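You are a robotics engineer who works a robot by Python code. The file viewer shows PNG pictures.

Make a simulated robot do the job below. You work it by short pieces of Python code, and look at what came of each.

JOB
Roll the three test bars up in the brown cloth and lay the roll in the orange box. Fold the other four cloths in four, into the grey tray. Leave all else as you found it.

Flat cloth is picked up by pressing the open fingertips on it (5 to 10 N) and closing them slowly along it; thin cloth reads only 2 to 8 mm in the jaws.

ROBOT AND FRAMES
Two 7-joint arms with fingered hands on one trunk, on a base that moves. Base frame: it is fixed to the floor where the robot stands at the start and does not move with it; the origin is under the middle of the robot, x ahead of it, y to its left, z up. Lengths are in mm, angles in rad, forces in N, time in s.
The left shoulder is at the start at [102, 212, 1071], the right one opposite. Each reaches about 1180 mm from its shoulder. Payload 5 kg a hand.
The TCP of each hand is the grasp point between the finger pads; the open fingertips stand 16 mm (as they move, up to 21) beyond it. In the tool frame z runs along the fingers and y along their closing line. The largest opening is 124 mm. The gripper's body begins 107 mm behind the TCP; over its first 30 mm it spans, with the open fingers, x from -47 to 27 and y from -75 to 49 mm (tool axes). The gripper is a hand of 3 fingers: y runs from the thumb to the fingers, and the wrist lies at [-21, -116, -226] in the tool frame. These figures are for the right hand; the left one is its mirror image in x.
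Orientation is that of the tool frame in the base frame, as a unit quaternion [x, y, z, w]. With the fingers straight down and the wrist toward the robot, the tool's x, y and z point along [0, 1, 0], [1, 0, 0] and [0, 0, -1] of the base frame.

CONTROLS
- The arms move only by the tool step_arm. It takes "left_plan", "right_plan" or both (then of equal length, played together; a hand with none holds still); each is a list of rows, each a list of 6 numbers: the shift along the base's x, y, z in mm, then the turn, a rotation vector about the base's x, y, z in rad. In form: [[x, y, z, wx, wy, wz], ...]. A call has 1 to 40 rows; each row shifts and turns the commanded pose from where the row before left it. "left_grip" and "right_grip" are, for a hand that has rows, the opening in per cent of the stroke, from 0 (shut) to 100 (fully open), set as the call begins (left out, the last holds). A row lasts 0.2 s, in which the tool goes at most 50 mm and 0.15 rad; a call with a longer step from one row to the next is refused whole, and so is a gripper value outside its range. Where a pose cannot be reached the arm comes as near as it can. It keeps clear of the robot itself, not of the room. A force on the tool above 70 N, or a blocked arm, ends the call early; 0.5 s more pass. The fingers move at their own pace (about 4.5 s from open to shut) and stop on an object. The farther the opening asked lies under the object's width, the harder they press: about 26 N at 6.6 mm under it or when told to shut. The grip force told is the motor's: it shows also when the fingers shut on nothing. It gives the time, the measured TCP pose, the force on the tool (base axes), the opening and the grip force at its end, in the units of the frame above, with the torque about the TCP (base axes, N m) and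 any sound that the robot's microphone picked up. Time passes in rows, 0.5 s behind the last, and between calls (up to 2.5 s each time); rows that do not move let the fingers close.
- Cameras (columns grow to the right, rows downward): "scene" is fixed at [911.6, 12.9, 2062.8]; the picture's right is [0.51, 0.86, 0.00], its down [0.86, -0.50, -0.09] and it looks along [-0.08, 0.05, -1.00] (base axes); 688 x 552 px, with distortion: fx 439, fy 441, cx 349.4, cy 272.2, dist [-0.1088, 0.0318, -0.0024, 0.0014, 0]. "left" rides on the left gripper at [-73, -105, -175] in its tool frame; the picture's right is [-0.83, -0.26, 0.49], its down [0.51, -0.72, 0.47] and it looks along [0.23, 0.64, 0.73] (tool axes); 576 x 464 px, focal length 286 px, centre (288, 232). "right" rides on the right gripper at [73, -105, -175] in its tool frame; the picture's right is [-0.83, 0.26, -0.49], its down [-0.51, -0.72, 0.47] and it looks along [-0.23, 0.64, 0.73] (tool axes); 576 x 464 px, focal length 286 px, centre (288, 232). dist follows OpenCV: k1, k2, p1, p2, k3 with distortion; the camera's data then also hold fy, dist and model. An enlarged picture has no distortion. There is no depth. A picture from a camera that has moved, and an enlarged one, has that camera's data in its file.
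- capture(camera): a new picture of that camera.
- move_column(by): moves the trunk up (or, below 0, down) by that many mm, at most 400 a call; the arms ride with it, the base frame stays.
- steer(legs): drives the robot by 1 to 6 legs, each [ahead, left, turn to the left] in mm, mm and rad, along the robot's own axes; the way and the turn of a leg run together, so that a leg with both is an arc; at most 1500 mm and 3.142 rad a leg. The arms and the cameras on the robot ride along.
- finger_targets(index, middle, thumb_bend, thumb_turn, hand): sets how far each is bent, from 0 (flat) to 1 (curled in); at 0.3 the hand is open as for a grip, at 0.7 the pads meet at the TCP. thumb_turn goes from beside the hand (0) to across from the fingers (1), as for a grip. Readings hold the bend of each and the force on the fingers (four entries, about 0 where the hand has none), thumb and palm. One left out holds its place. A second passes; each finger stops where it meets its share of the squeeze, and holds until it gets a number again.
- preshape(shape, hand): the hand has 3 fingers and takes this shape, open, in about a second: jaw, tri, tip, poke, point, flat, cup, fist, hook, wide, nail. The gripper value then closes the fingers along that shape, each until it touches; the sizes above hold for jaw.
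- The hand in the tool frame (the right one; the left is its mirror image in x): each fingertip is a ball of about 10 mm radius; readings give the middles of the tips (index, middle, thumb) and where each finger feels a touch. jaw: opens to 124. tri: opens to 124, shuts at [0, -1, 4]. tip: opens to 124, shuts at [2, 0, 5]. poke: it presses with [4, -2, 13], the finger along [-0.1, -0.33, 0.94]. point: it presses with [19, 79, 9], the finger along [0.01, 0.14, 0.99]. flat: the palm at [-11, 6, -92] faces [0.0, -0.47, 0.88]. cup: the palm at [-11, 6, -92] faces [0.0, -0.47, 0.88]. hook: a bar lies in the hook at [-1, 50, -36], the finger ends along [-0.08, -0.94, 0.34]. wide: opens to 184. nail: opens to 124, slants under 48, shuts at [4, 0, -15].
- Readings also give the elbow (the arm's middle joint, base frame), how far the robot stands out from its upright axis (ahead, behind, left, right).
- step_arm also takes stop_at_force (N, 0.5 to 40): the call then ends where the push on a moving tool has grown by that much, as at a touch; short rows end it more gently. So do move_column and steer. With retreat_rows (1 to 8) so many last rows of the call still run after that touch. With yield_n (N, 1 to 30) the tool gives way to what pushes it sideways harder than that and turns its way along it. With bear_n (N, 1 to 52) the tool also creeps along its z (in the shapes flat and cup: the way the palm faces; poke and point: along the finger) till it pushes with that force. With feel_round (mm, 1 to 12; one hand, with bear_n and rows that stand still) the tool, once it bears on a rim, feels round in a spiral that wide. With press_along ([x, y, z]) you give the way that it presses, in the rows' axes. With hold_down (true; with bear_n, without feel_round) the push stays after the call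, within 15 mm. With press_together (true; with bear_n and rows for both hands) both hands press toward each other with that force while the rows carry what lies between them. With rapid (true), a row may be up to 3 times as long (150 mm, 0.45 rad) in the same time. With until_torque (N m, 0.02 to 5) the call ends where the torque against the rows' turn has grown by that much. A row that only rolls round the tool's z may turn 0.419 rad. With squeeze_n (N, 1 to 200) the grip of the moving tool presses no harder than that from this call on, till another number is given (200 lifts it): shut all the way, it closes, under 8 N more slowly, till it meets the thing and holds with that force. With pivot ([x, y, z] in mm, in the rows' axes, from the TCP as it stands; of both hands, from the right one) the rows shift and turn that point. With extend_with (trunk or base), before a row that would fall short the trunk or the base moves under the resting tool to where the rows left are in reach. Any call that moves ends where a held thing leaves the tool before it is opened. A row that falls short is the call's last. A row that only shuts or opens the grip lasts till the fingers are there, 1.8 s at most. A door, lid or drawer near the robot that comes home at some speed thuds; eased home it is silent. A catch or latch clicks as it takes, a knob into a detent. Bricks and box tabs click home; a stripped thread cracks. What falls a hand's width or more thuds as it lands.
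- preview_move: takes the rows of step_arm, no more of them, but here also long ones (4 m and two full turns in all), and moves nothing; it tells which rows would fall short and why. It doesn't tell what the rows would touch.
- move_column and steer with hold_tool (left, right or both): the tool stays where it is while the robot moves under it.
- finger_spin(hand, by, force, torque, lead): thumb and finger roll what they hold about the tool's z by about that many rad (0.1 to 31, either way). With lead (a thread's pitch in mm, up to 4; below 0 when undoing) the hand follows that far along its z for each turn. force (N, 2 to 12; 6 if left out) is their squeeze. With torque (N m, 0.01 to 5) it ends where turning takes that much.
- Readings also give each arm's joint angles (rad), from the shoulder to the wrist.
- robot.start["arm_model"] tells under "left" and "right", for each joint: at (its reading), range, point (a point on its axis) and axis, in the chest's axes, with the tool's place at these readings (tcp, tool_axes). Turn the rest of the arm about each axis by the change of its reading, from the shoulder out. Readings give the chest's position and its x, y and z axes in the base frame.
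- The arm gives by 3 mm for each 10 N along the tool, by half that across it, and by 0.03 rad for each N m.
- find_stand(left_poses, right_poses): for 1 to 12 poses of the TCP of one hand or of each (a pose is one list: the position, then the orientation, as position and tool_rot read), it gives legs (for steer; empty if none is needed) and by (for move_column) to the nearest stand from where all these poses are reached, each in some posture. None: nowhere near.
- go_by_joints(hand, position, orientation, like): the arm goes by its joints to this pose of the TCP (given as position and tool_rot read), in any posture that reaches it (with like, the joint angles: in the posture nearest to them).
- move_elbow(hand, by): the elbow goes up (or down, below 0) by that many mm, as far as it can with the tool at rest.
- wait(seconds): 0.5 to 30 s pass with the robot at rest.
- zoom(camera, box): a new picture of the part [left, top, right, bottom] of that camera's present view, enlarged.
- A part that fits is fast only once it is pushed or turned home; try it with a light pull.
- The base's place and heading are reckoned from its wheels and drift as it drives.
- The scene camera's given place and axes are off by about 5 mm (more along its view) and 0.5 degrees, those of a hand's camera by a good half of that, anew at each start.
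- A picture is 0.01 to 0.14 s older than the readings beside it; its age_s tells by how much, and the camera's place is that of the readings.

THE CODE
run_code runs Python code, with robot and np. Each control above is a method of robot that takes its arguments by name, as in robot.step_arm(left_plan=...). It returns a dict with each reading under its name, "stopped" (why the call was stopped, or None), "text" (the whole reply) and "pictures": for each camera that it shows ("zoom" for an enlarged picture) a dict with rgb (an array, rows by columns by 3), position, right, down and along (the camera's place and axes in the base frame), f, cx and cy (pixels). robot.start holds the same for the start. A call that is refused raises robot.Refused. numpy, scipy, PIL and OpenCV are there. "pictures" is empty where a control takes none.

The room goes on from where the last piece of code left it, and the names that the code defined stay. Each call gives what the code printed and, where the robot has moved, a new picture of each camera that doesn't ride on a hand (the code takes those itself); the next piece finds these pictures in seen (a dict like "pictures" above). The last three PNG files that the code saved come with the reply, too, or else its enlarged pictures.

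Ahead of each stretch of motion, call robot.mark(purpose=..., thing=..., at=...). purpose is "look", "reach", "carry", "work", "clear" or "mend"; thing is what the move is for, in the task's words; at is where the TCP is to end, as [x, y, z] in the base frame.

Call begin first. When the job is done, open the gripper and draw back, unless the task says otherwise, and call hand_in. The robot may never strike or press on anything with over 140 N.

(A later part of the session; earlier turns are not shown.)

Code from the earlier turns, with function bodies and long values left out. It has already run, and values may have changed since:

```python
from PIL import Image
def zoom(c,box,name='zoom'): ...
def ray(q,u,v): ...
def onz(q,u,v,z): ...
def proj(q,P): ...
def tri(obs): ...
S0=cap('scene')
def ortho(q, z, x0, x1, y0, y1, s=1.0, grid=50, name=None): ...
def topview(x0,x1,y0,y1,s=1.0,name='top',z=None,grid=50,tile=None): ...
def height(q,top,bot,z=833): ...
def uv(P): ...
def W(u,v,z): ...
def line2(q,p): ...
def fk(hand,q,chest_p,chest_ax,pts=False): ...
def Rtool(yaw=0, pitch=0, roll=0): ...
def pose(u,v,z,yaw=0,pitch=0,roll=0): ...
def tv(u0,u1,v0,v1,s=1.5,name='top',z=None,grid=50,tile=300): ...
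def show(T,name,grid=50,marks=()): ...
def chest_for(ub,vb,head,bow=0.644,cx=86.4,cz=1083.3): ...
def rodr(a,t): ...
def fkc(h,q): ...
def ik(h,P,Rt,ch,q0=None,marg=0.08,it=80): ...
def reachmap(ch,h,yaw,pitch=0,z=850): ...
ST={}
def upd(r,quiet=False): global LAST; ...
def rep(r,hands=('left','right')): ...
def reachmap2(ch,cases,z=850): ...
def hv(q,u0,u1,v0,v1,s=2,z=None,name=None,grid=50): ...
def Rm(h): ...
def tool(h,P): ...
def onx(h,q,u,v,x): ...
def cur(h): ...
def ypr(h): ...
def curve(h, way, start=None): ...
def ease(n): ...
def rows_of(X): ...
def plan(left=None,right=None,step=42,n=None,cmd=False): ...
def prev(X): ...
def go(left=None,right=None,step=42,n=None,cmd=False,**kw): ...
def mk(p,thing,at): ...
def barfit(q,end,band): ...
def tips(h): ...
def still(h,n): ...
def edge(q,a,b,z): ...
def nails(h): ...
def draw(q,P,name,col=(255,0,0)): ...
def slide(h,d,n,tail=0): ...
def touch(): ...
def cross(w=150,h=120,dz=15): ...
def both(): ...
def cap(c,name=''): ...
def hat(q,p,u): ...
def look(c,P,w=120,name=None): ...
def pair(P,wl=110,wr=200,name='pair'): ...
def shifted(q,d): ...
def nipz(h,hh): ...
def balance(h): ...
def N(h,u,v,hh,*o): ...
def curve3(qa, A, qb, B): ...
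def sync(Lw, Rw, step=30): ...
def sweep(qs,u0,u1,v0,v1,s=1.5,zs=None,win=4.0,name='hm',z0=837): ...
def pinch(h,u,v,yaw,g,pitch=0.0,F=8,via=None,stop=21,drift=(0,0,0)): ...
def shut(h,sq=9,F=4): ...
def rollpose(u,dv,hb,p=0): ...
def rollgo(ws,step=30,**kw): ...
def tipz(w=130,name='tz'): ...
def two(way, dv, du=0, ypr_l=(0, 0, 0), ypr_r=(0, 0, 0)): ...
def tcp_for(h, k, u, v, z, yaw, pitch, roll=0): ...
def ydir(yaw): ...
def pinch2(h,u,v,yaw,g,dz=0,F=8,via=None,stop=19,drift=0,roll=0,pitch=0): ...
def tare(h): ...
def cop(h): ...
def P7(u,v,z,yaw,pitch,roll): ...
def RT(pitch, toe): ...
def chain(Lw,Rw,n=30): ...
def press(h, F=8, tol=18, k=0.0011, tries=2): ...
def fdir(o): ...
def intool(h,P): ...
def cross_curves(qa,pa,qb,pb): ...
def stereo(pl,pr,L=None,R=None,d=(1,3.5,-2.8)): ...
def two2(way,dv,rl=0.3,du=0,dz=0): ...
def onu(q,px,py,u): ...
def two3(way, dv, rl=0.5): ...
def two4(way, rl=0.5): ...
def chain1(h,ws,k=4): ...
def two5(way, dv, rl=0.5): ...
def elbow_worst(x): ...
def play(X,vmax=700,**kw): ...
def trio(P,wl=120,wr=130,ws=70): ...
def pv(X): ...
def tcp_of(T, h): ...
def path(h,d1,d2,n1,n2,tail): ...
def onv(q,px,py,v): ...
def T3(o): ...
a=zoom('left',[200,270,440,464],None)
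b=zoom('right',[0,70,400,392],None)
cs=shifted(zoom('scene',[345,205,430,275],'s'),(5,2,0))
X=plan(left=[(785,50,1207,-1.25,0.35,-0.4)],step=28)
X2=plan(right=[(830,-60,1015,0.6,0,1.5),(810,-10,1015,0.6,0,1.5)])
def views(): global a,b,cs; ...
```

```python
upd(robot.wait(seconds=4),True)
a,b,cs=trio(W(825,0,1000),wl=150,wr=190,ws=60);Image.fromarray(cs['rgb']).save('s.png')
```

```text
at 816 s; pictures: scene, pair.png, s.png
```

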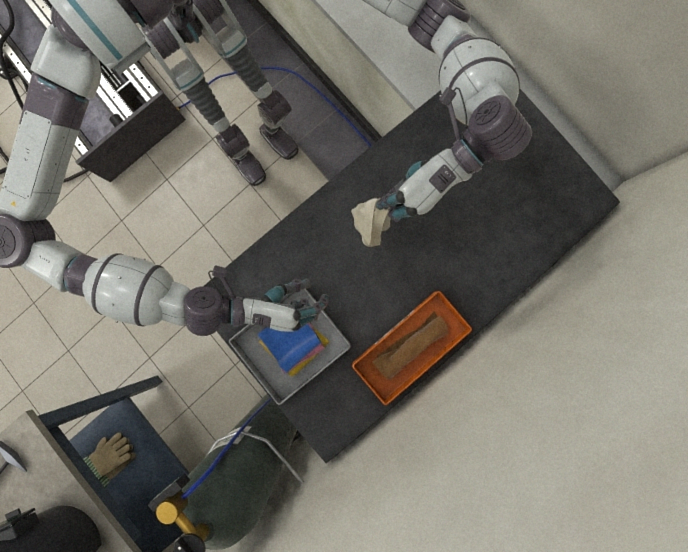

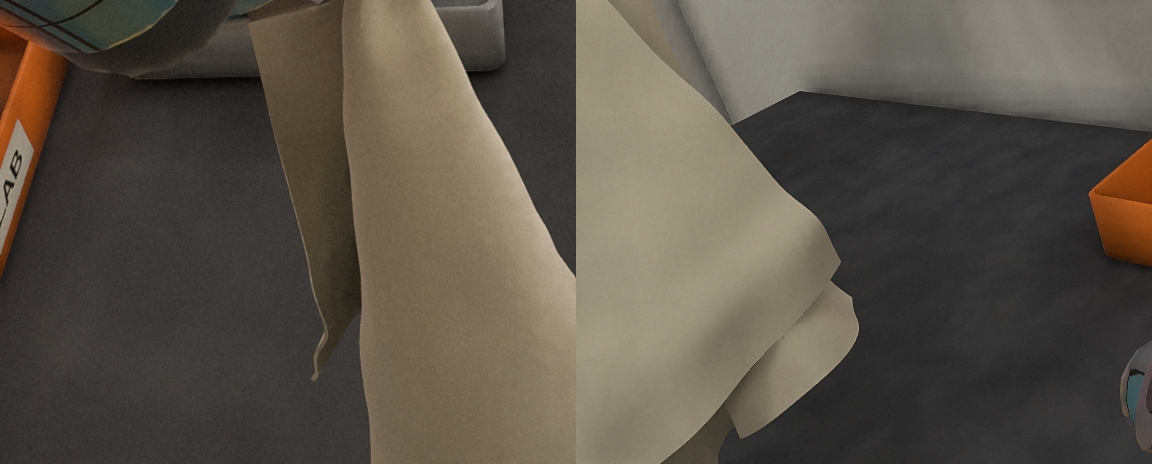

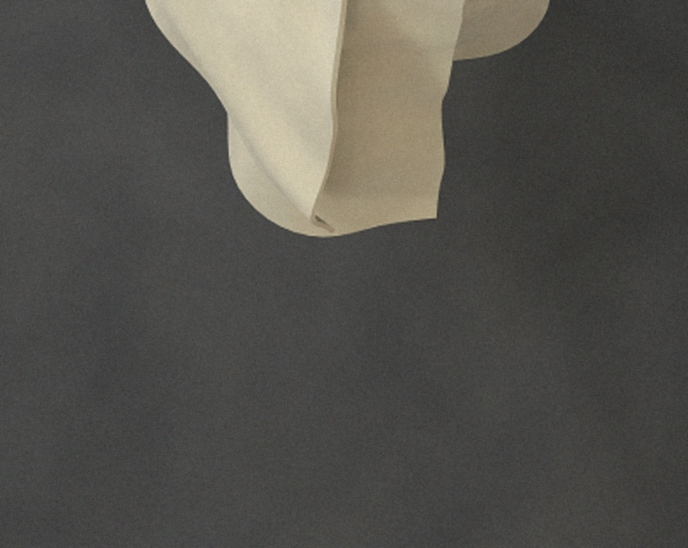

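```python
print('corner',T3([(a,314,380),(b,264,263),(cs,333,232)]),T3([(a,314,380),(b,264,263)]),T3([(b,264,263),(cs,333,232)]))
print('other',T3([(b,276,297),(cs,436,217)]))
up_s=[(333,232),(314,217),(325,180),(334,140),(335,90),(345,20),(345,0)]
for p,e in cross_curves(b,[(255,243),(240,215),(210,188),(185,158),(157,124),(110,80),(65,38)],cs,up_s): print('up',uv(p).round(),e)
up_a=[(314,380),(317,355),(326,333),(313,290),(298,220),(275,130),(250,20)]
for p,e in cross_curves(b,[(255,243),(240,215),(210,188),(185,158),(157,124),(110,80),(65,38)],a,up_a): print('up2',uv(p).round(),e)
lo_a=[(314,380),(322,360),(335,340),(350,322),(362,308)]
for p,e in cross_curves(b,[(255,279),(235,312),(205,342),(172,372),(140,412)],a,lo_a): print('low',uv(p).round(),e)
o_s=[(436,217),(385,222),(350,233),(320,237),(280,226),(245,195),(230,150),(228,115)]
for p,e in cross_curves(b,[(279,310),(283,330),(275,348),(245,378),(205,412),(165,438)],cs,o_s): print('other low',uv(p).round(),e)
```

```text
corner (array([818.2,  19.7, 977.1]), [12.6, 7.8, 14.3]) (array([822.7,  31.7, 976.9]), [4.3, 4.3]) (array([814.2,   4.2, 993.2]), [0.1, 0.1])
other (array([824.1,  27.7, 963.7]), [0.1, 0.1])
up [ 813.    2. 1003.] [0.1, 0.1]
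up [ 811.   -0. 1017.] [0.1, 0.1]
up [ 808.    5. 1030.] [0.1, 0.1]
up [ 806.    8. 1043.] [0.1, 0.1]
up [ 803.   10. 1057.] [0.0, 0.0]
up [ 797.   15. 1076.] [0.2, 0.2]
up [ 792.   20. 1093.] [0.0, 0.0]
up2 [818.  11. 999.] [0.1, 0.1]
up2 [ 817.   12. 1012.] [0.0, 0.0]
up2 [ 814.   19. 1024.] [0.1, 0.1]
up2 [ 812.   22. 1037.] [0.0, 0.0]
up2 [ 810.   26. 1052.] [0.2, 0.2]
up2 [ 806.   35. 1071.] [0.1, 0.1]
up2 [ 802.   44. 1088.] [0.1, 0.1]
low [820.  32. 974.] [1.0, 1.0]
low [802.  13. 979.] [1.4, 1.4]
low [796.  14. 976.] [8.3, 8.3]
low [789.  15. 975.] [15.2, 15.2]
low [782.  14. 972.] [22.8, 22.8]
other low [815.  10. 969.] [0.0, 0.0]
other low [822.  29. 948.] [0.0, 0.0]
other low [803.   0. 963.] [0.0, 0.0]
other low [789.   1. 961.] [0.1, 0.1]
other low [776.   9. 954.] [0.3, 0.3]
other low [769.  12. 952.] [7.2, 7.2]
at 816 s; pictures: none, as the robot has not moved
```

```python
print('other',T3([(a,314,380),(b,276,297),(cs,436,217)]))
lo_s=[(333,232),(314,219),(285,190),(255,152),(230,115),(200,70),(160,25),(146,0)]
for p,e in cross_curves(b,[(260,271),(250,288),(235,310),(205,342),(172,372),(140,412),(85,463)],cs,lo_s): print('low',uv(p).round(),e)
o_s=[(436,217),(444,160),(442,105),(453,60),(464,0)]
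for p,e in cross_curves(a,[(317,355),(326,333),(313,290),(298,220),(275,130)],cs,o_s): print('other up',uv(p).round(),e)
a2,b2,cs2=trio(W(812,5,995),wl=90,wr=80,ws=34);Image.fromarray(cs2['rgb']).save('s.png')
```

```text
other (array([823.1,  27.4, 963.7]), [1.7, 0.9, 1.0])
low [811.   4. 992.] [0.0, 0.0]
low [805.   3. 989.] [0.1, 0.1]
low [797.   3. 985.] [0.1, 0.1]
low [784.   5. 981.] [0.1, 0.1]
low [771.   7. 978.] [0.1, 0.1]
low [758.   8. 972.] [0.1, 0.1]
low [742.  11. 966.] [3.9, 3.9]
other up [814.  36. 996.] [0.0, 0.0]
other up [ 805.   43. 1024.] [0.0, 0.0]
other up [ 805.   42. 1044.] [0.0, 0.0]
other up [ 803.   43. 1078.] [0.1, 0.1]
other up [ 805.   36. 1106.] [1.3, 1.3]
at 819 s; pictures: pair.png, s.png
```

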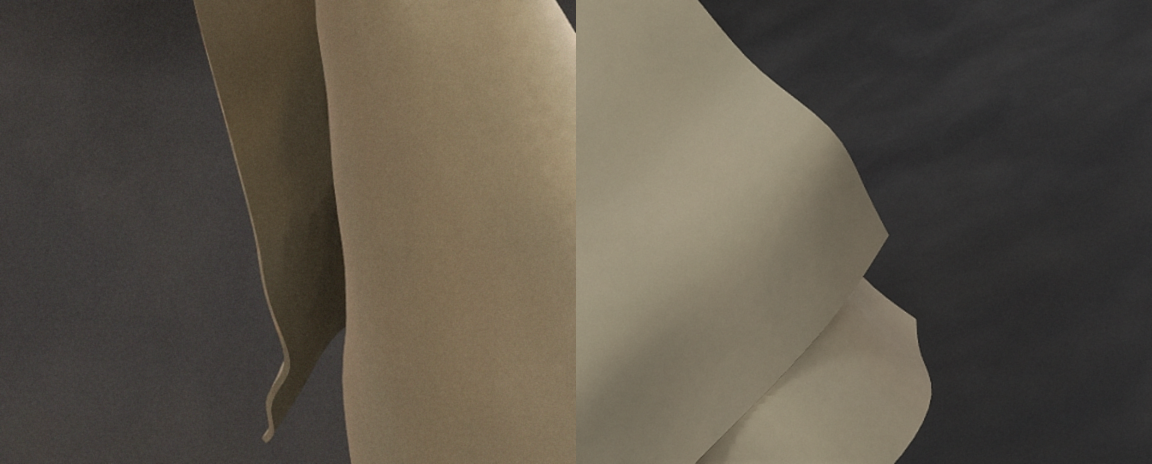

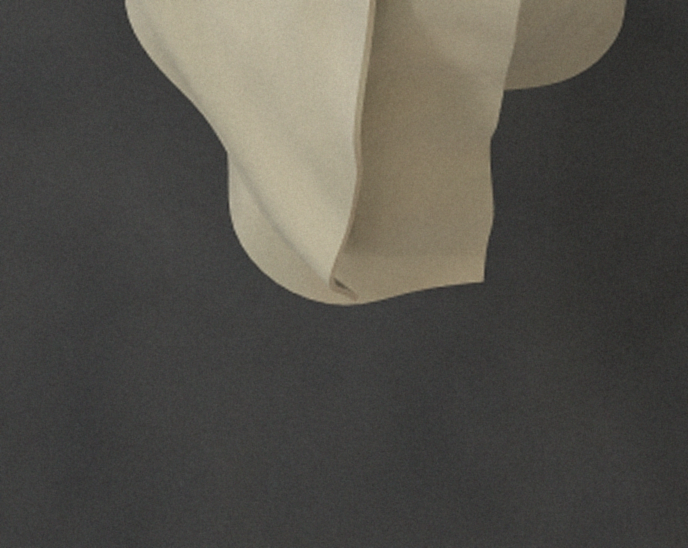

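```python
print(ST['left_joint angles'],[ (j['range']) for j in robot.start['arm_model']['left']['joints']] if 'joints' in robot.start['arm_model']['left'] else robot.start['arm_model']['left'].keys())
for y,p,r in [(-1.9,0.35,0.4),(-2.2,0.3,0.5),(-2.5,0.2,0.6),(-2.5,0.0,0.6)]:
    X=plan(left=[(775,70,1207,y,p,r)],step=28)
    print(y,p,r,len(X['left']),elbow_worst(X['left']).max().round(),pv(X)[:230].split('\n')[0])
for y in (0.6,0.8,1.0):
    X2=plan(right=[(830,-60,1010,y,0,1.5),(785,20,1005,y,0,1.5)]);print(y,pv(X2)[:200].split('\n')[0])
```

```text
[1.581, 0.503, -0.653, 1.511, 1.862, -1.433, -0.295] dict_keys(['at', 'range', 'point', 'axis', 'slides', 'tcp', 'tool_axes'])
-1.9 0.35 0.4 15 578.0 every row is in reach
-2.2 0.3 0.5 19 558.0 every row is in reach
-2.5 0.2 0.6 22 539.0 every row is in reach
-2.5 0.0 0.6 23 539.0 every row is in reach
0.6 every row is in reach
0.8 every row is in reach
1.0 every row is in reach
at 822 s; pictures: scene
```

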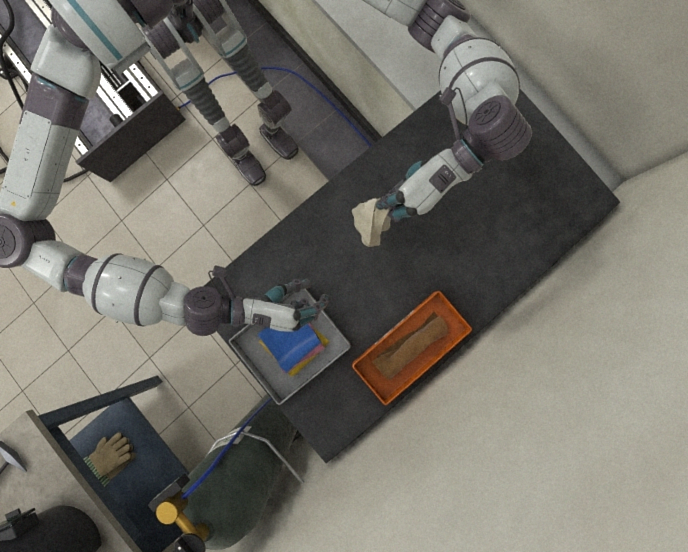

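```python
mk('work','beige cloth',(780,65,1207))
play(plan(left=[(780,65,1207,-2.05,0.3,0.45)],step=24),hold=4)
upd(robot.wait(seconds=4),True)
views()
```

```text
t 827.2 stopped None
  left uvz [ 780.7   65.1 1207. ] F [ 0.3 -0.5 -0.2] gap 0.0 gf 9.6 ff [0.0, 0.1, 0.0, 0.1, 0.0, 0.0] elb [ 513.  465. 1101.]
  >> ['stops so far: 1']
at 832 s; pictures: scene, pair.png, s.png
```

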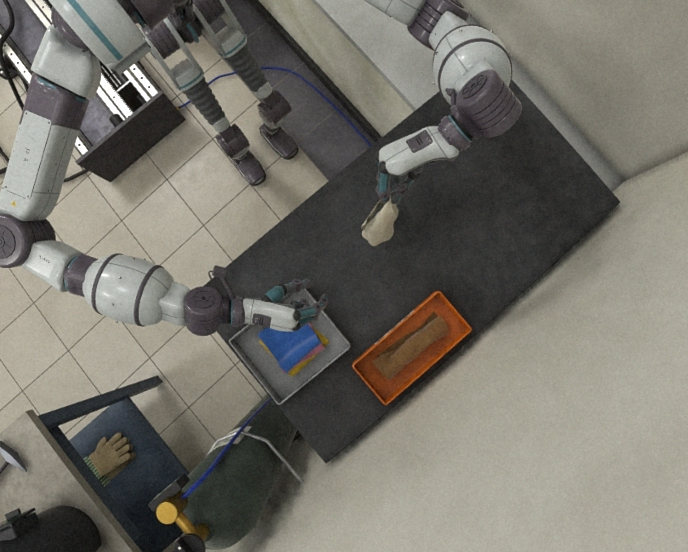

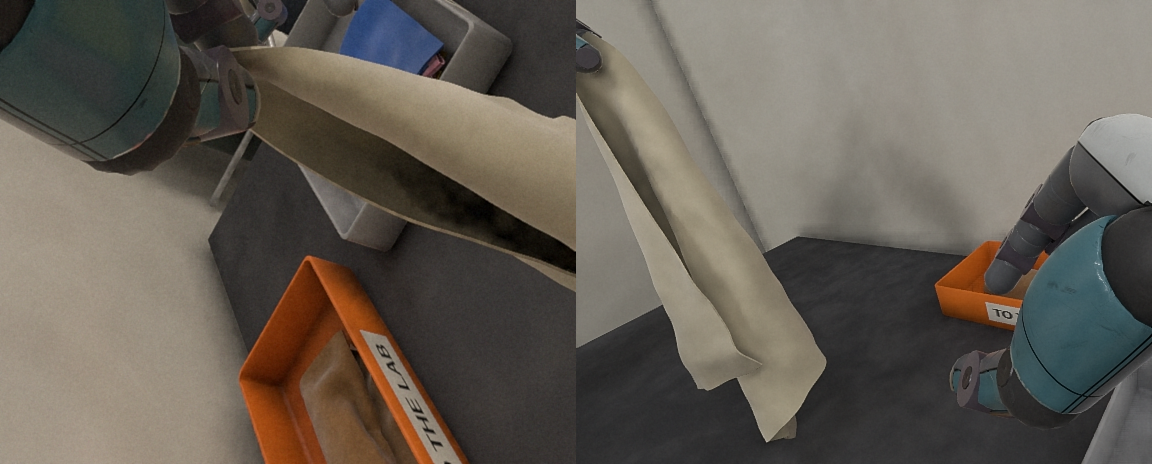

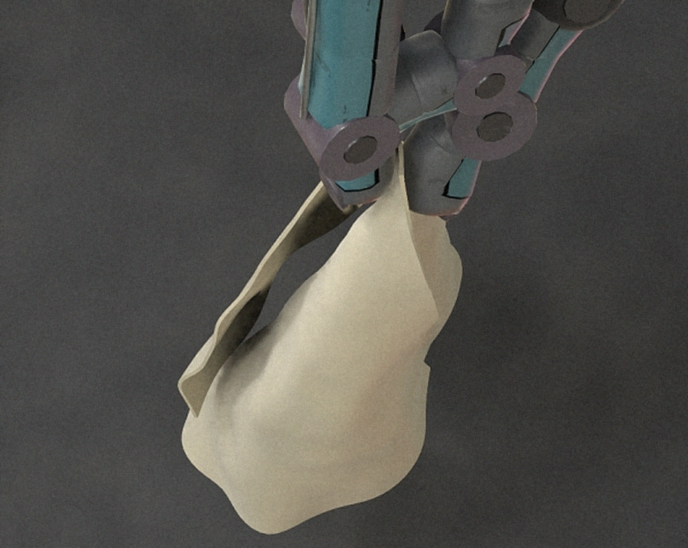

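```python
P,e=tri([(b,186,366),(cs,196,415)]);print(uv(P),e)
b=look('right',P,110);p=proj(S0,P-W(5,2,0))[0];cs=shifted(zoom('scene',[p[0]-20,p[1]-20,p[0]+20,p[1]+12],'s'),(5,2,0))
Image.fromarray(b['rgb']).save('b.png');Lf,Rf=both()
```

```text
[770.338  18.441 978.481] [0.5, 0.5]
at 836 s; pictures: s.png, b.png, both.png
```

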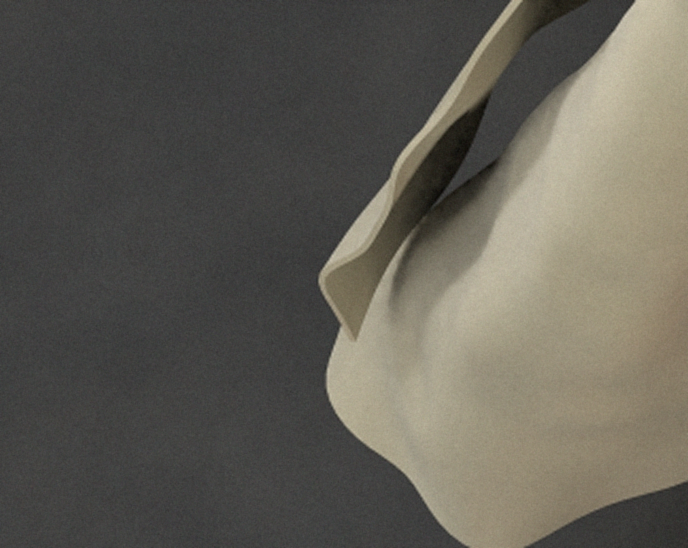

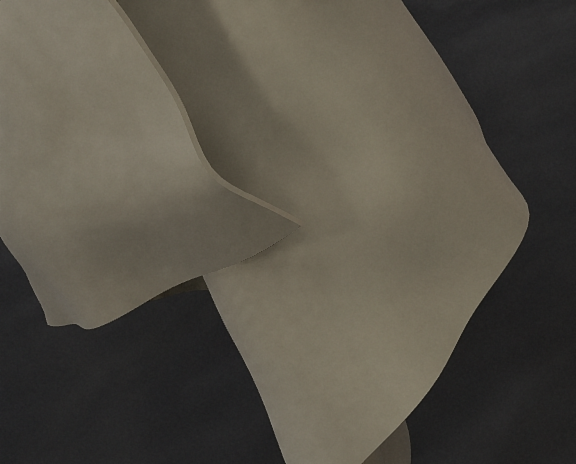

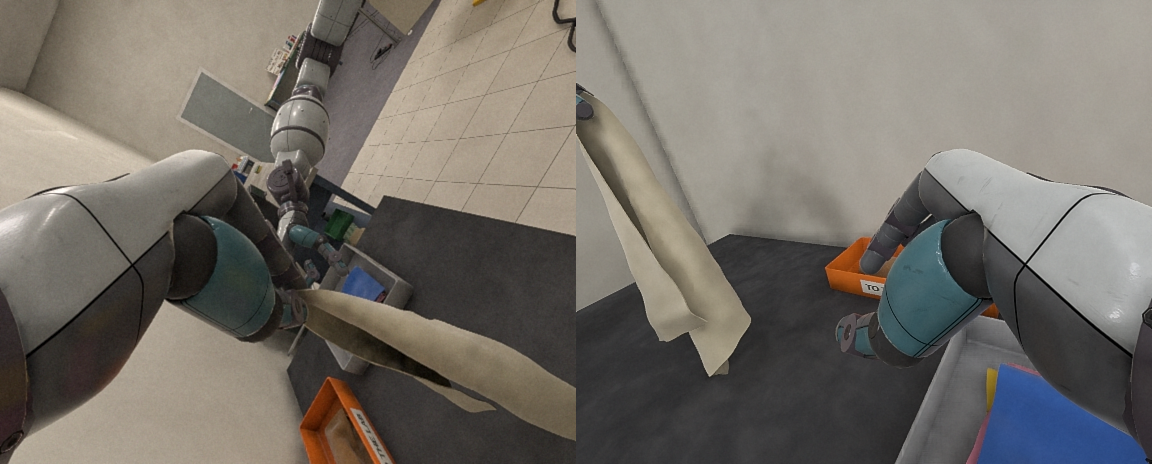

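```python
print('corner',T3([(b,302,226),(cs,354,341)]))
up_s=[(354,341),(338,312),(321,280),(332,266),(365,250),(388,215),(396,170),(425,130),(470,60),(515,0)]
for p,e in cross_curves(b,[(280,213),(250,198),(220,180),(200,150),(185,110),(165,70),(140,35),(115,0)],cs,up_s): print('up',uv(p).round(),e)
lo_s=[(354,341),(364,310),(380,272),(410,232),(450,190),(475,140),(490,95)]
for p,e in cross_curves(b,[(285,239),(260,254),(230,267),(200,276),(160,294),(120,316),(90,329),(50,324)],cs,lo_s): print('low',uv(p).round(),e)
body_s=[(340,325),(326,380),(345,425),(400,465),(440,520),(470,548)]
for p,e in cross_curves(b,[(528,215),(500,275),(465,325),(440,375),(405,420)],cs,body_s): print('body',uv(p).round(),e)
for z in (960,990,1020): print(z,[uv(onz(cs,*p,z)).round()[:2] for p in [(400,270),(430,208),(497,160),(540,100)]])
```

```text
corner (array([772.1,  17.3, 979.9]), [0.4, 0.4])
up [770.  17. 985.] [0.1, 0.1]
up [767.  17. 992.] [0.0, 0.0]
up [764.  17. 999.] [0.1, 0.1]
up [ 763.   17. 1007.] [0.0, 0.0]
up [ 764.   16. 1016.] [0.0, 0.0]
up [ 766.   22. 1023.] [0.0, 0.0]
up [ 766.   25. 1030.] [0.0, 0.0]
up [ 766.   28. 1037.] [0.0, 0.0]
low [770.  20. 978.] [0.1, 0.1]
low [766.  26. 975.] [0.0, 0.0]
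low [763.  35. 971.] [0.1, 0.1]
low [761.  47. 967.] [0.0, 0.0]
low [756.  60. 962.] [0.0, 0.0]
low [750.  69. 958.] [0.3, 0.3]
low [747.  70. 958.] [3.0, 3.0]
low [745.  70. 963.] [6.1, 6.1]
body [812.  13. 950.] [0.9, 0.9]
body [802.  14. 941.] [0.0, 0.0]
body [791.  15. 935.] [0.1, 0.1]
body [782.  14. 930.] [0.0, 0.0]
body [772.  15. 927.] [0.1, 0.1]
960 [array([765.,  35.]), array([760.,  47.]), array([761.,  62.]), array([757.,  75.])]
990 [array([769.,  30.]), array([763.,  42.]), array([765.,  56.]), array([761.,  69.])]
1020 [array([772.,  26.]), array([767.,  37.]), array([769.,  51.]), array([765.,  63.])]
at 836 s; pictures: none, as the robot has not moved
```

```python
o=(0.25,0,1.5);fd=fdir(o);G=np.array([751.5,24,992.]);pre=G-34*fd;print(fd,pre)
mk('reach','beige cloth corner',G)
play(plan(right=[(778,-75,1003,0.25,0.08,1.36),(*pre,*o)],step=36),rg=26)
def v2(P,wr=120,ws=40):
    global b,cs
    b=look('right',P,wr,'b');p=proj(S0,P-W(5,2,0))[0];cs=shifted(zoom('scene',[p[0]-ws/2,p[1]-ws*0.4,p[0]+ws/2,p[1]+ws*0.4],'s'),(5,2,0))
v2(W(765,15,990))
```

```text
[-0.247  0.966 -0.071] [759.891  -8.86  994.405]
t 838.6 stopped None
  right uvz [760.2  -8.8 994.6] F [ 0.3 -2.2  2.1] gap 27.3 gf 0.0 ff [0.1, 0.0, 0.0, 0.0, 0.1, 0.0] elb [ 344. -514. 1007.]
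  >> ['stops so far: 1']
at 839 s; pictures: scene, b.png, s.png
```

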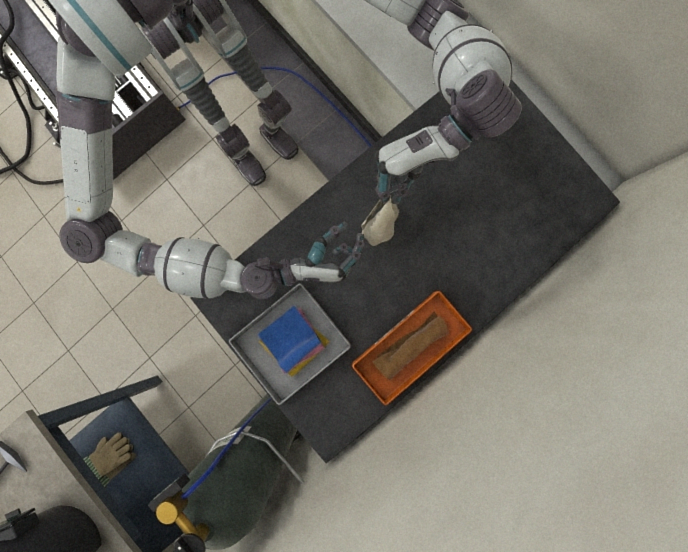

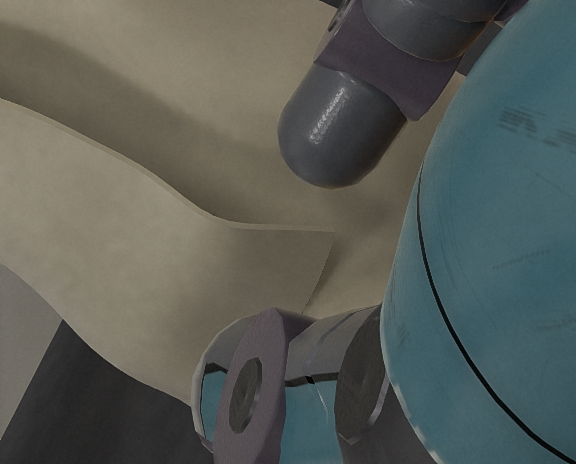

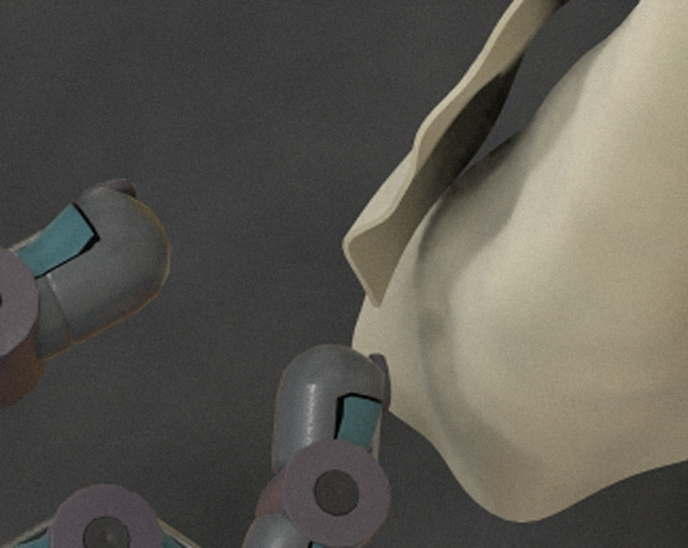

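```python
print('corner',T3([(b,334,233),(cs,376,305)]),'index',T3([(b,331,135),(cs,328,398)]),'thumb',T3([(b,250,375),(cs,112,250)]))
print('told',[ (cur('right')[0]+uv((Rm('right')@np.array(t)))).round(1) for t in ST['right_fingertips']])
up_s=[(376,305),(360,275),(345,245),(356,232),(388,217),(410,180),(418,138),(445,100),(490,40),(515,0)]
for p,e in cross_curves(b,[(300,228),(260,225),(225,220),(195,203),(160,178),(120,152),(70,127),(20,104)],cs,up_s): print('up',uv(p).round(),e)
```

```text
corner (array([770. ,  17.4, 981.9]), [0.2, 0.2]) index (array([778.5,  -1.8, 997.7]), [0.8, 0.8]) thumb (array([735.2, -14.3, 999.6]), [0.2, 0.2])
told [array([780.6,   1.6, 996.3]), array([770.9, -65.5, 985.4]), array([735.9, -11.7, 994.1])]
up [767.  17. 988.] [0.1, 0.1]
up [764.  17. 995.] [0.0, 0.0]
up [ 762.   17. 1002.] [0.0, 0.0]
up [ 762.   17. 1008.] [0.0, 0.0]
up [ 762.   18. 1015.] [0.0, 0.0]
up [ 764.   24. 1022.] [0.0, 0.0]
up [ 764.   26. 1031.] [0.0, 0.0]
up [ 764.   28. 1040.] [0.0, 0.0]
at 839 s; pictures: none, as the robot has not moved
```

```python
go(right=[(758,10,992,*o),(753,27,991,*o)],step=9,hold=2)
v2(W(762,30,990))
```

```text
t 843.8 stopped None
  right uvz [752.8  26.8 990.9] F [ 0.1 -2.5  2.1] gap 27.3 gf 0.0 ff [0.0, 0.1, 0.1, 0.0, 0.0, 0.1] elb [ 356. -503. 1004.]
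  >> ['stops so far: 1']
at 845 s; pictures: scene, b.png, s.png
```

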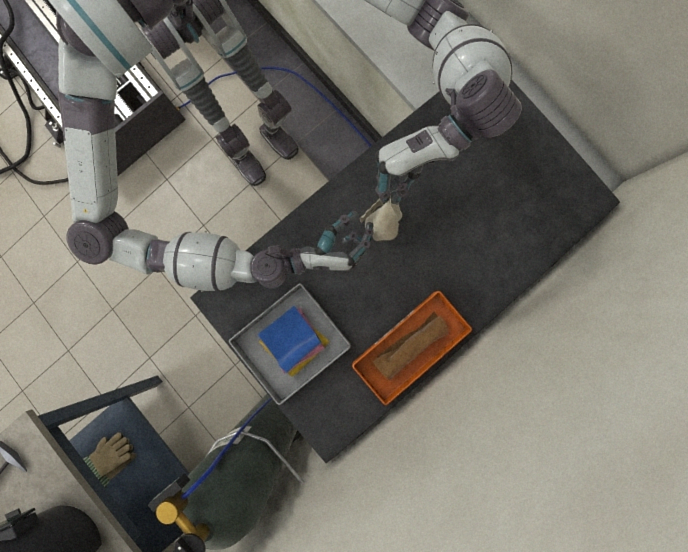

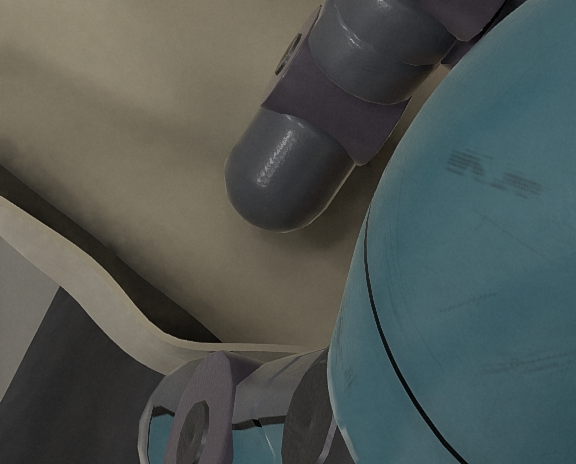

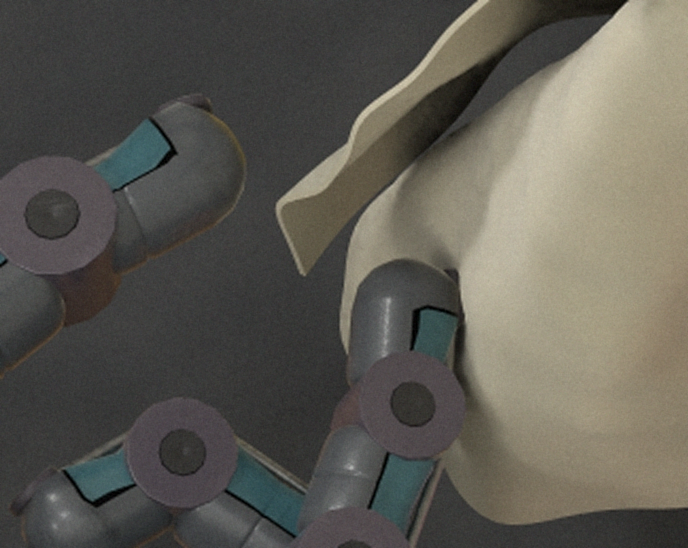

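```python
up_s=[(303,274),(290,240),(279,207),(295,190),(330,165),(350,140),(360,115),(410,75),(450,30),(480,0)]
for p,e in cross_curves(b,[(320,349),(280,347),(230,344),(190,341),(160,333),(130,300),(100,265),(50,228)],cs,up_s): print('up',uv(p).round(),e)
print(uv(onz(cs,303,274,983)).round(1),'index',T3([(b,278,182),(cs,403,310)]))
go(right=[(746,41,990,*o)],step=7,hold=2)
v2(W(755,40,990))
```

```text
up [749.  29. 979.] [0.0, 0.0]
up [746.  30. 985.] [0.0, 0.0]
up [743.  34. 991.] [0.0, 0.0]
up [743.  45. 993.] [0.0, 0.0]
up [743.  48. 997.] [0.0, 0.0]
up [ 744.   46. 1005.] [0.0, 0.0]
up [ 746.   43. 1013.] [0.0, 0.0]
up [ 747.   43. 1023.] [0.0, 0.0]
[754.5  26.6 983. ] index (array([771.4,  34.6, 994. ]), [0.9, 0.9])
t 848.7 stopped None
  right uvz [746.   40.8 990.7] F [ 0.3 -2.3  1.9] gap 27.3 gf 0.0 ff [0.1, 0.1, 0.0, 0.0, 0.1, 0.1] elb [ 358. -499. 1003.]
  >> ['stops so far: 1']
at 850 s; pictures: scene, b.png, s.png
```

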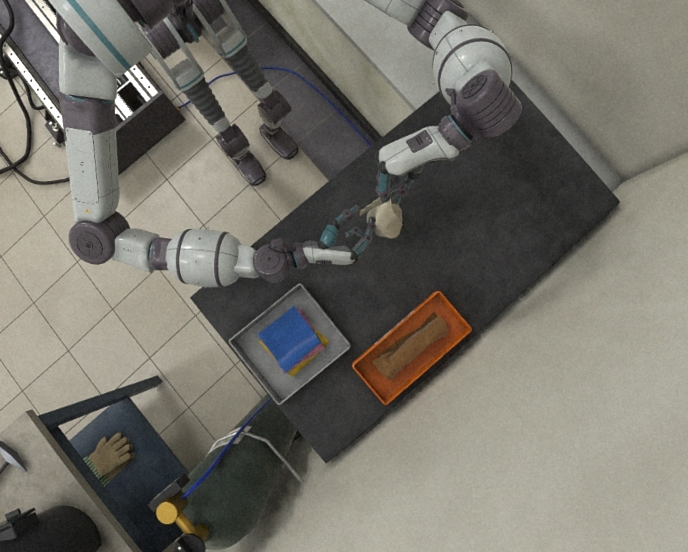

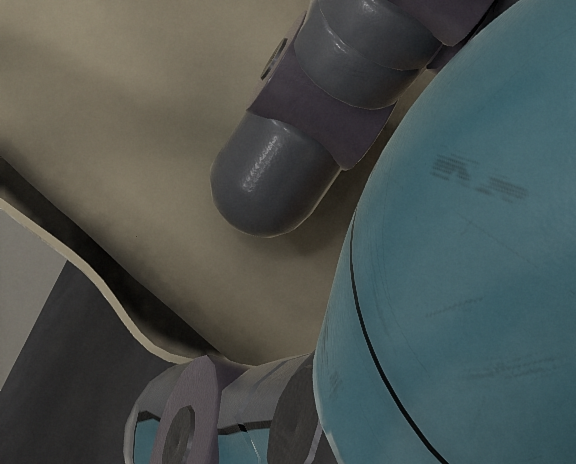

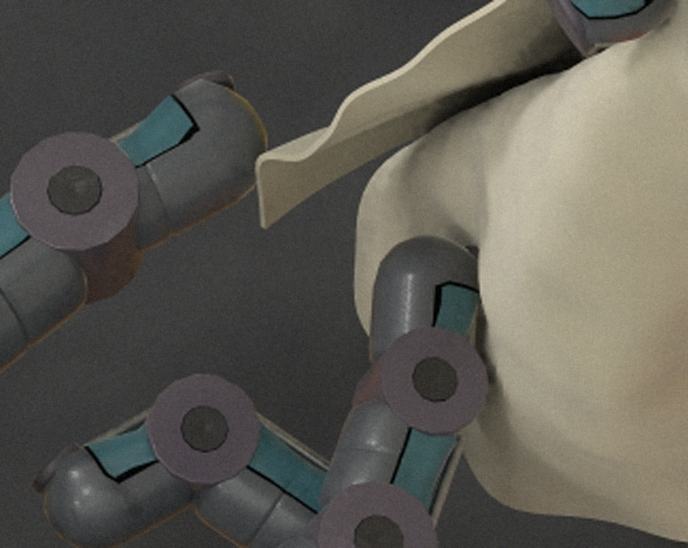

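```python
play({'right':slide('right',[-2,1,0],3,5)},rg=0,squeeze_n=10)
v2(W(748,42,990));print(ST['right_fingertips']);Lf,Rf=both()
```

```text
t 855.8 stopped None
  right uvz [743.7  41.5 990.6] F [ 0.4 -2.2  2. ] gap 0.0 gf 9.4 ff [0.1, 0.0, 0.0, 0.1, 0.1, 0.0] elb [ 357. -501. 1003.]
  >> ['stops so far: 1']
[[4.0, 3.5, 5.3], [-13.2, -2.1, -70.3], [-2.3, -10.8, 3.4]]
at 857 s; pictures: scene, b.png, s.png, both.png
```

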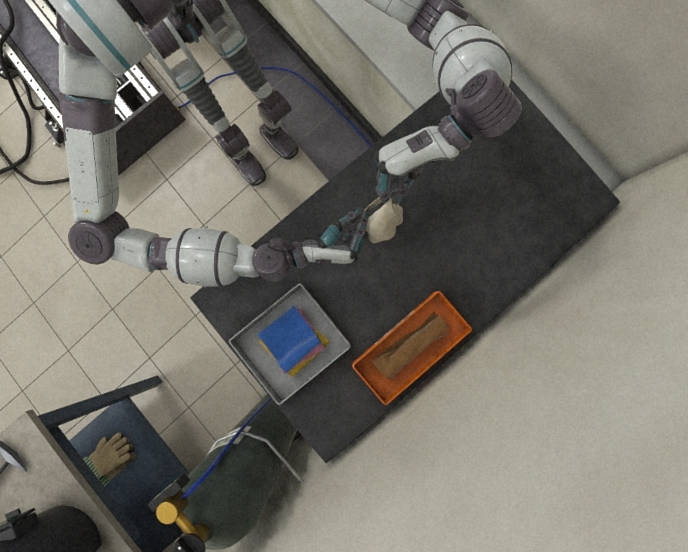

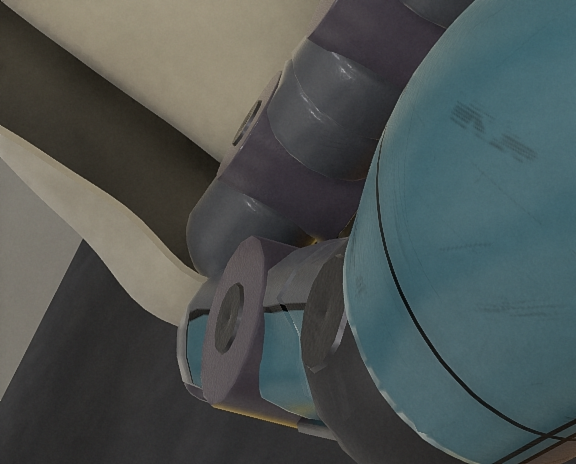

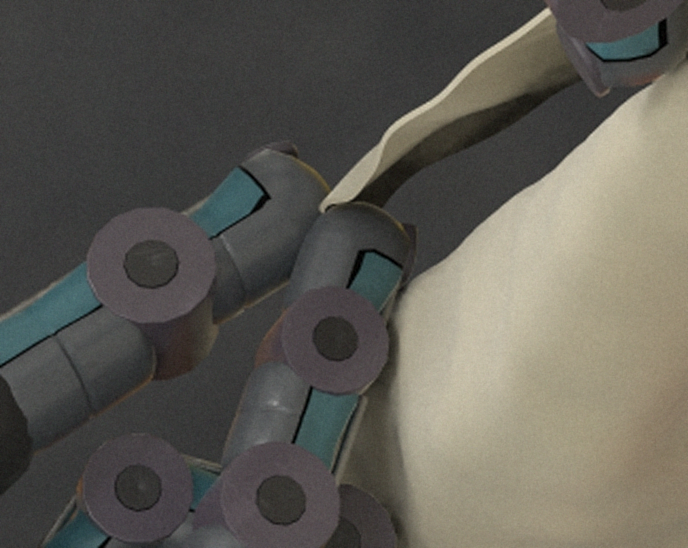

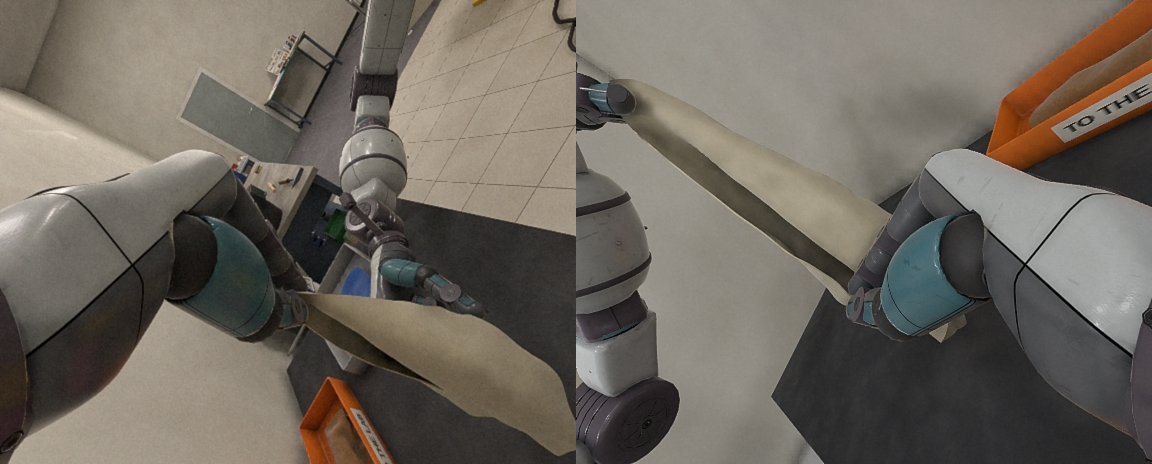

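```python
mk('mend','beige cloth corner',(743,54,990))
play({'right':still('right',3)},rg=15,quiet=True)
play({'right':slide('right',[-1,12,0],3,1)})
v2(W(745,52,990));print(ST['right_fingertips'])
```

```text
>> ['stops so far: 1']
t 860.1 stopped None
  right uvz [743.   53.4 990.1] F [ 0.7 -2.   1.8] gap 14.6 gf 0.1 ff [0.1, 0.0, 0.0, 0.0, 0.0, 0.1] elb [ 363. -496. 1002.]
  >> ['stops so far: 1']
[[2.5, 18.5, 6.4], [-12.6, -4.3, -57.3], [-0.2, -18.6, 3.2]]
at 861 s; pictures: scene, b.png, s.png
```

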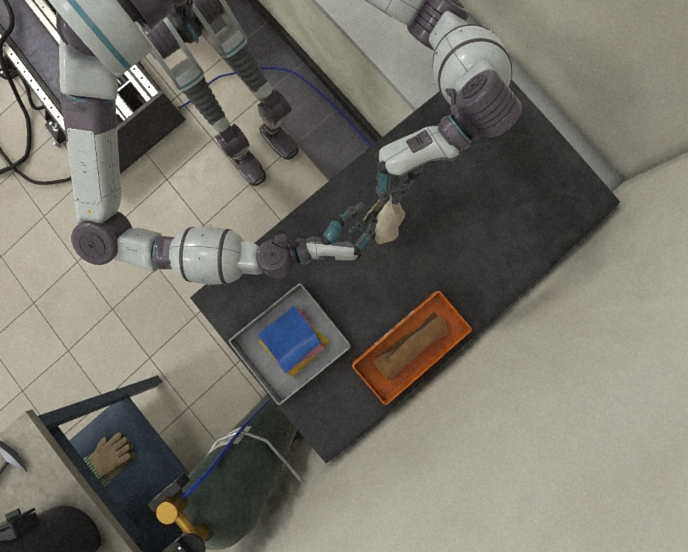

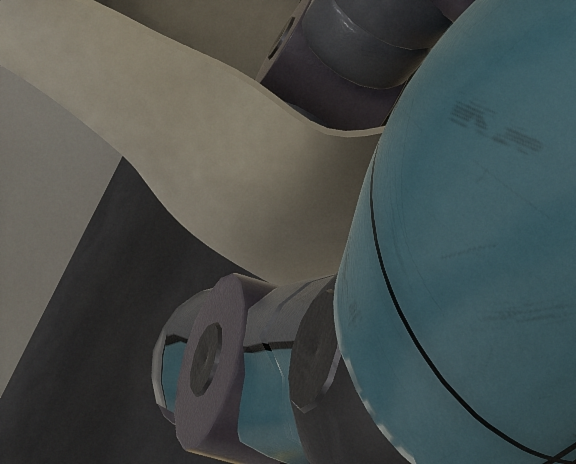

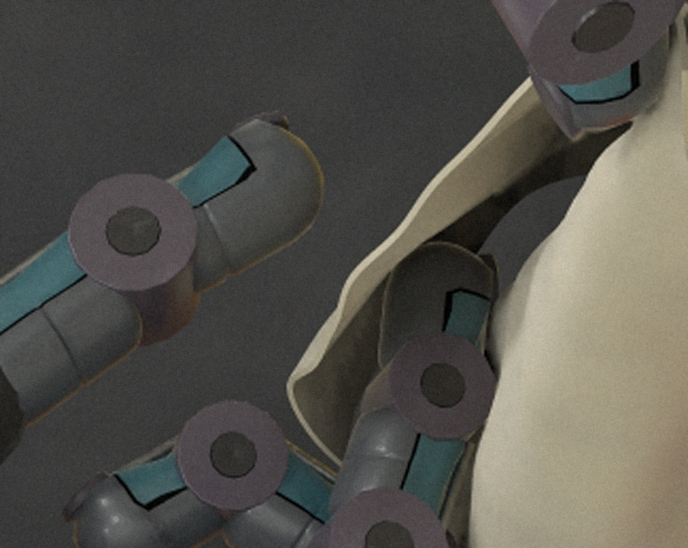

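```python
play({'right':slide('right',[4,-17,0],4,4)})
v2(W(752,40,990));print(ST['right_fingertips'])
```

```text
t 865.4 stopped None
  right uvz [746.3  37.3 990.4] F [ 0.3 -2.1  2.1] gap 14.6 gf 0.0 ff [0.0, 0.0, 0.0, 0.1, 0.0, 0.1] elb [ 356. -500. 1001.]
  >> ['stops so far: 1']
[[2.5, 18.5, 6.4], [-12.6, -4.3, -57.3], [-0.2, -18.6, 3.2]]
at 866 s; pictures: scene, b.png, s.png
```

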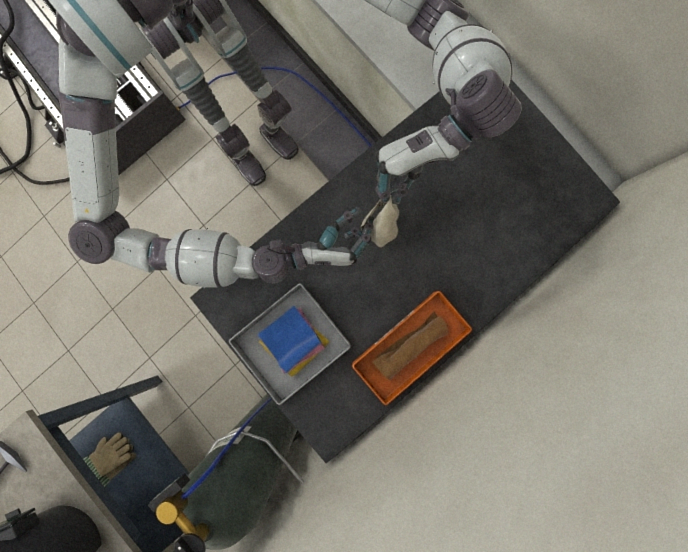

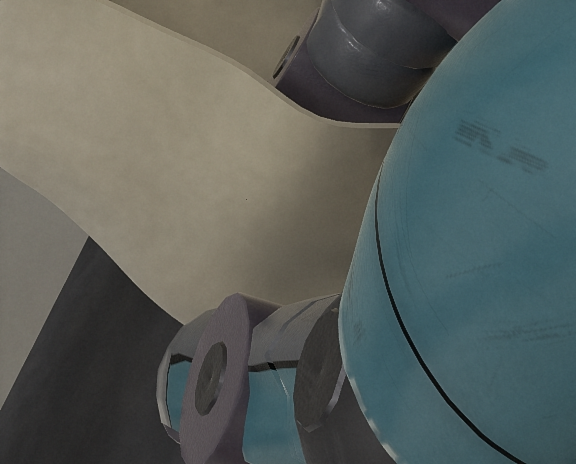

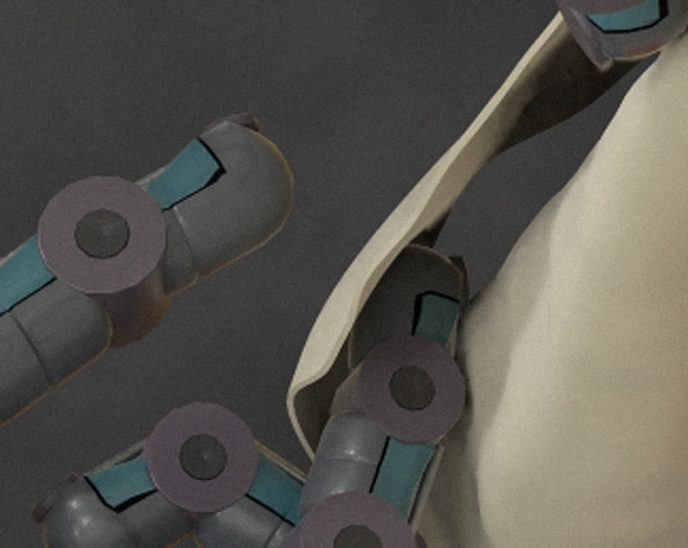

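```python
up_s=[(318,462),(300,440),(288,405),(296,388),(330,365),(352,320),(365,275),(400,235),(440,175),(480,115),(555,15)]
for p,e in cross_curves(b,[(398,125),(370,125),(345,124),(320,117),(280,92),(240,66),(180,36),(110,0)],cs,up_s): print('up',uv(p).round(),e)
print('told',[ (cur('right')[0]+uv((Rm('right')@np.array(t)))).round(1) for t in ST['right_fingertips']])
print('thumb',T3([(b,215,378),(cs,238,182)]), uv(onz(cs,410,295,994)).round(1),uv(onz(cs,320,468,980)).round(1))
v2(W(752,40,990))
```

```text
up [766.  15. 993.] [0.1, 0.1]
up [764.  15. 997.] [0.0, 0.0]
up [ 763.   17. 1000.] [0.0, 0.0]
up [ 762.   19. 1003.] [0.0, 0.0]
up [ 764.   22. 1009.] [0.0, 0.0]
up [ 764.   24. 1015.] [0.1, 0.1]
up [ 764.   26. 1025.] [0.0, 0.0]
up [ 764.   28. 1036.] [0.0, 0.0]
told [array([762.6,  48.3, 992.5]), array([756.6, -19.9, 981.7]), array([727.5,  35.8, 990. ])]
thumb (array([726.1,  35.1, 994.2]), [0.4, 0.4]) [761.5  45.  994. ] [773.   14.9 980. ]
at 869 s; pictures: b.png, s.png
```

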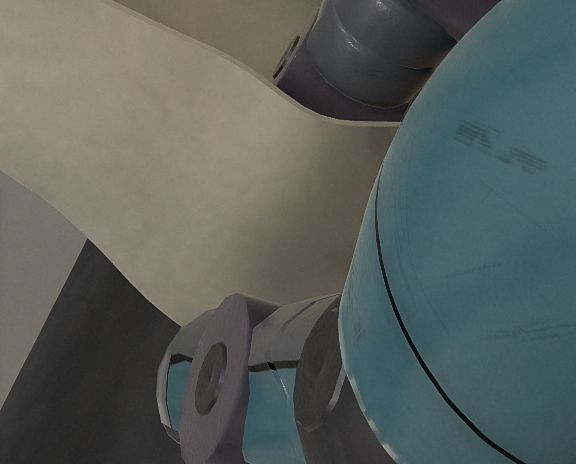

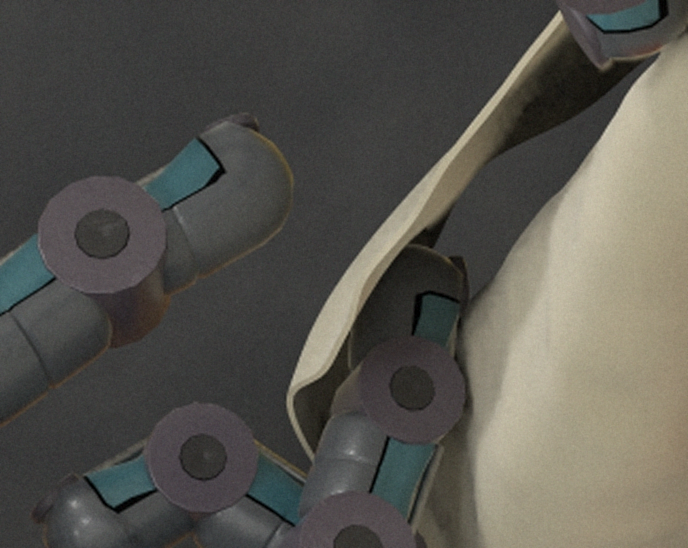

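```python
play({'right':slide('right',[5,-13,-3],3,2)},quiet=True)
v2(W(755,30,990));Image.fromarray(cs['rgb']).save('s0.png')
play({'right':slide('right',[6,1.5,0],3,4)},rg=0,squeeze_n=10)
v2(W(755,30,990));print(ST['right_fingertips'])
```

```text
>> ['stops so far: 1']
t 876.9 stopped None
  right uvz [757.8  25.  987.6] F [ 0.6 -1.8  1.8] gap 0.0 gf 10.1 ff [0.1, 0.0, 0.0, 0.0, 0.0, 0.1] elb [ 357. -500. 1003.]
  >> ['stops so far: 1']
[[2.7, 7.1, 5.2], [-11.8, -4.2, -66.2], [0.4, -11.2, 4.3]]
at 878 s; pictures: scene, s0.png, b.png, s.png
```

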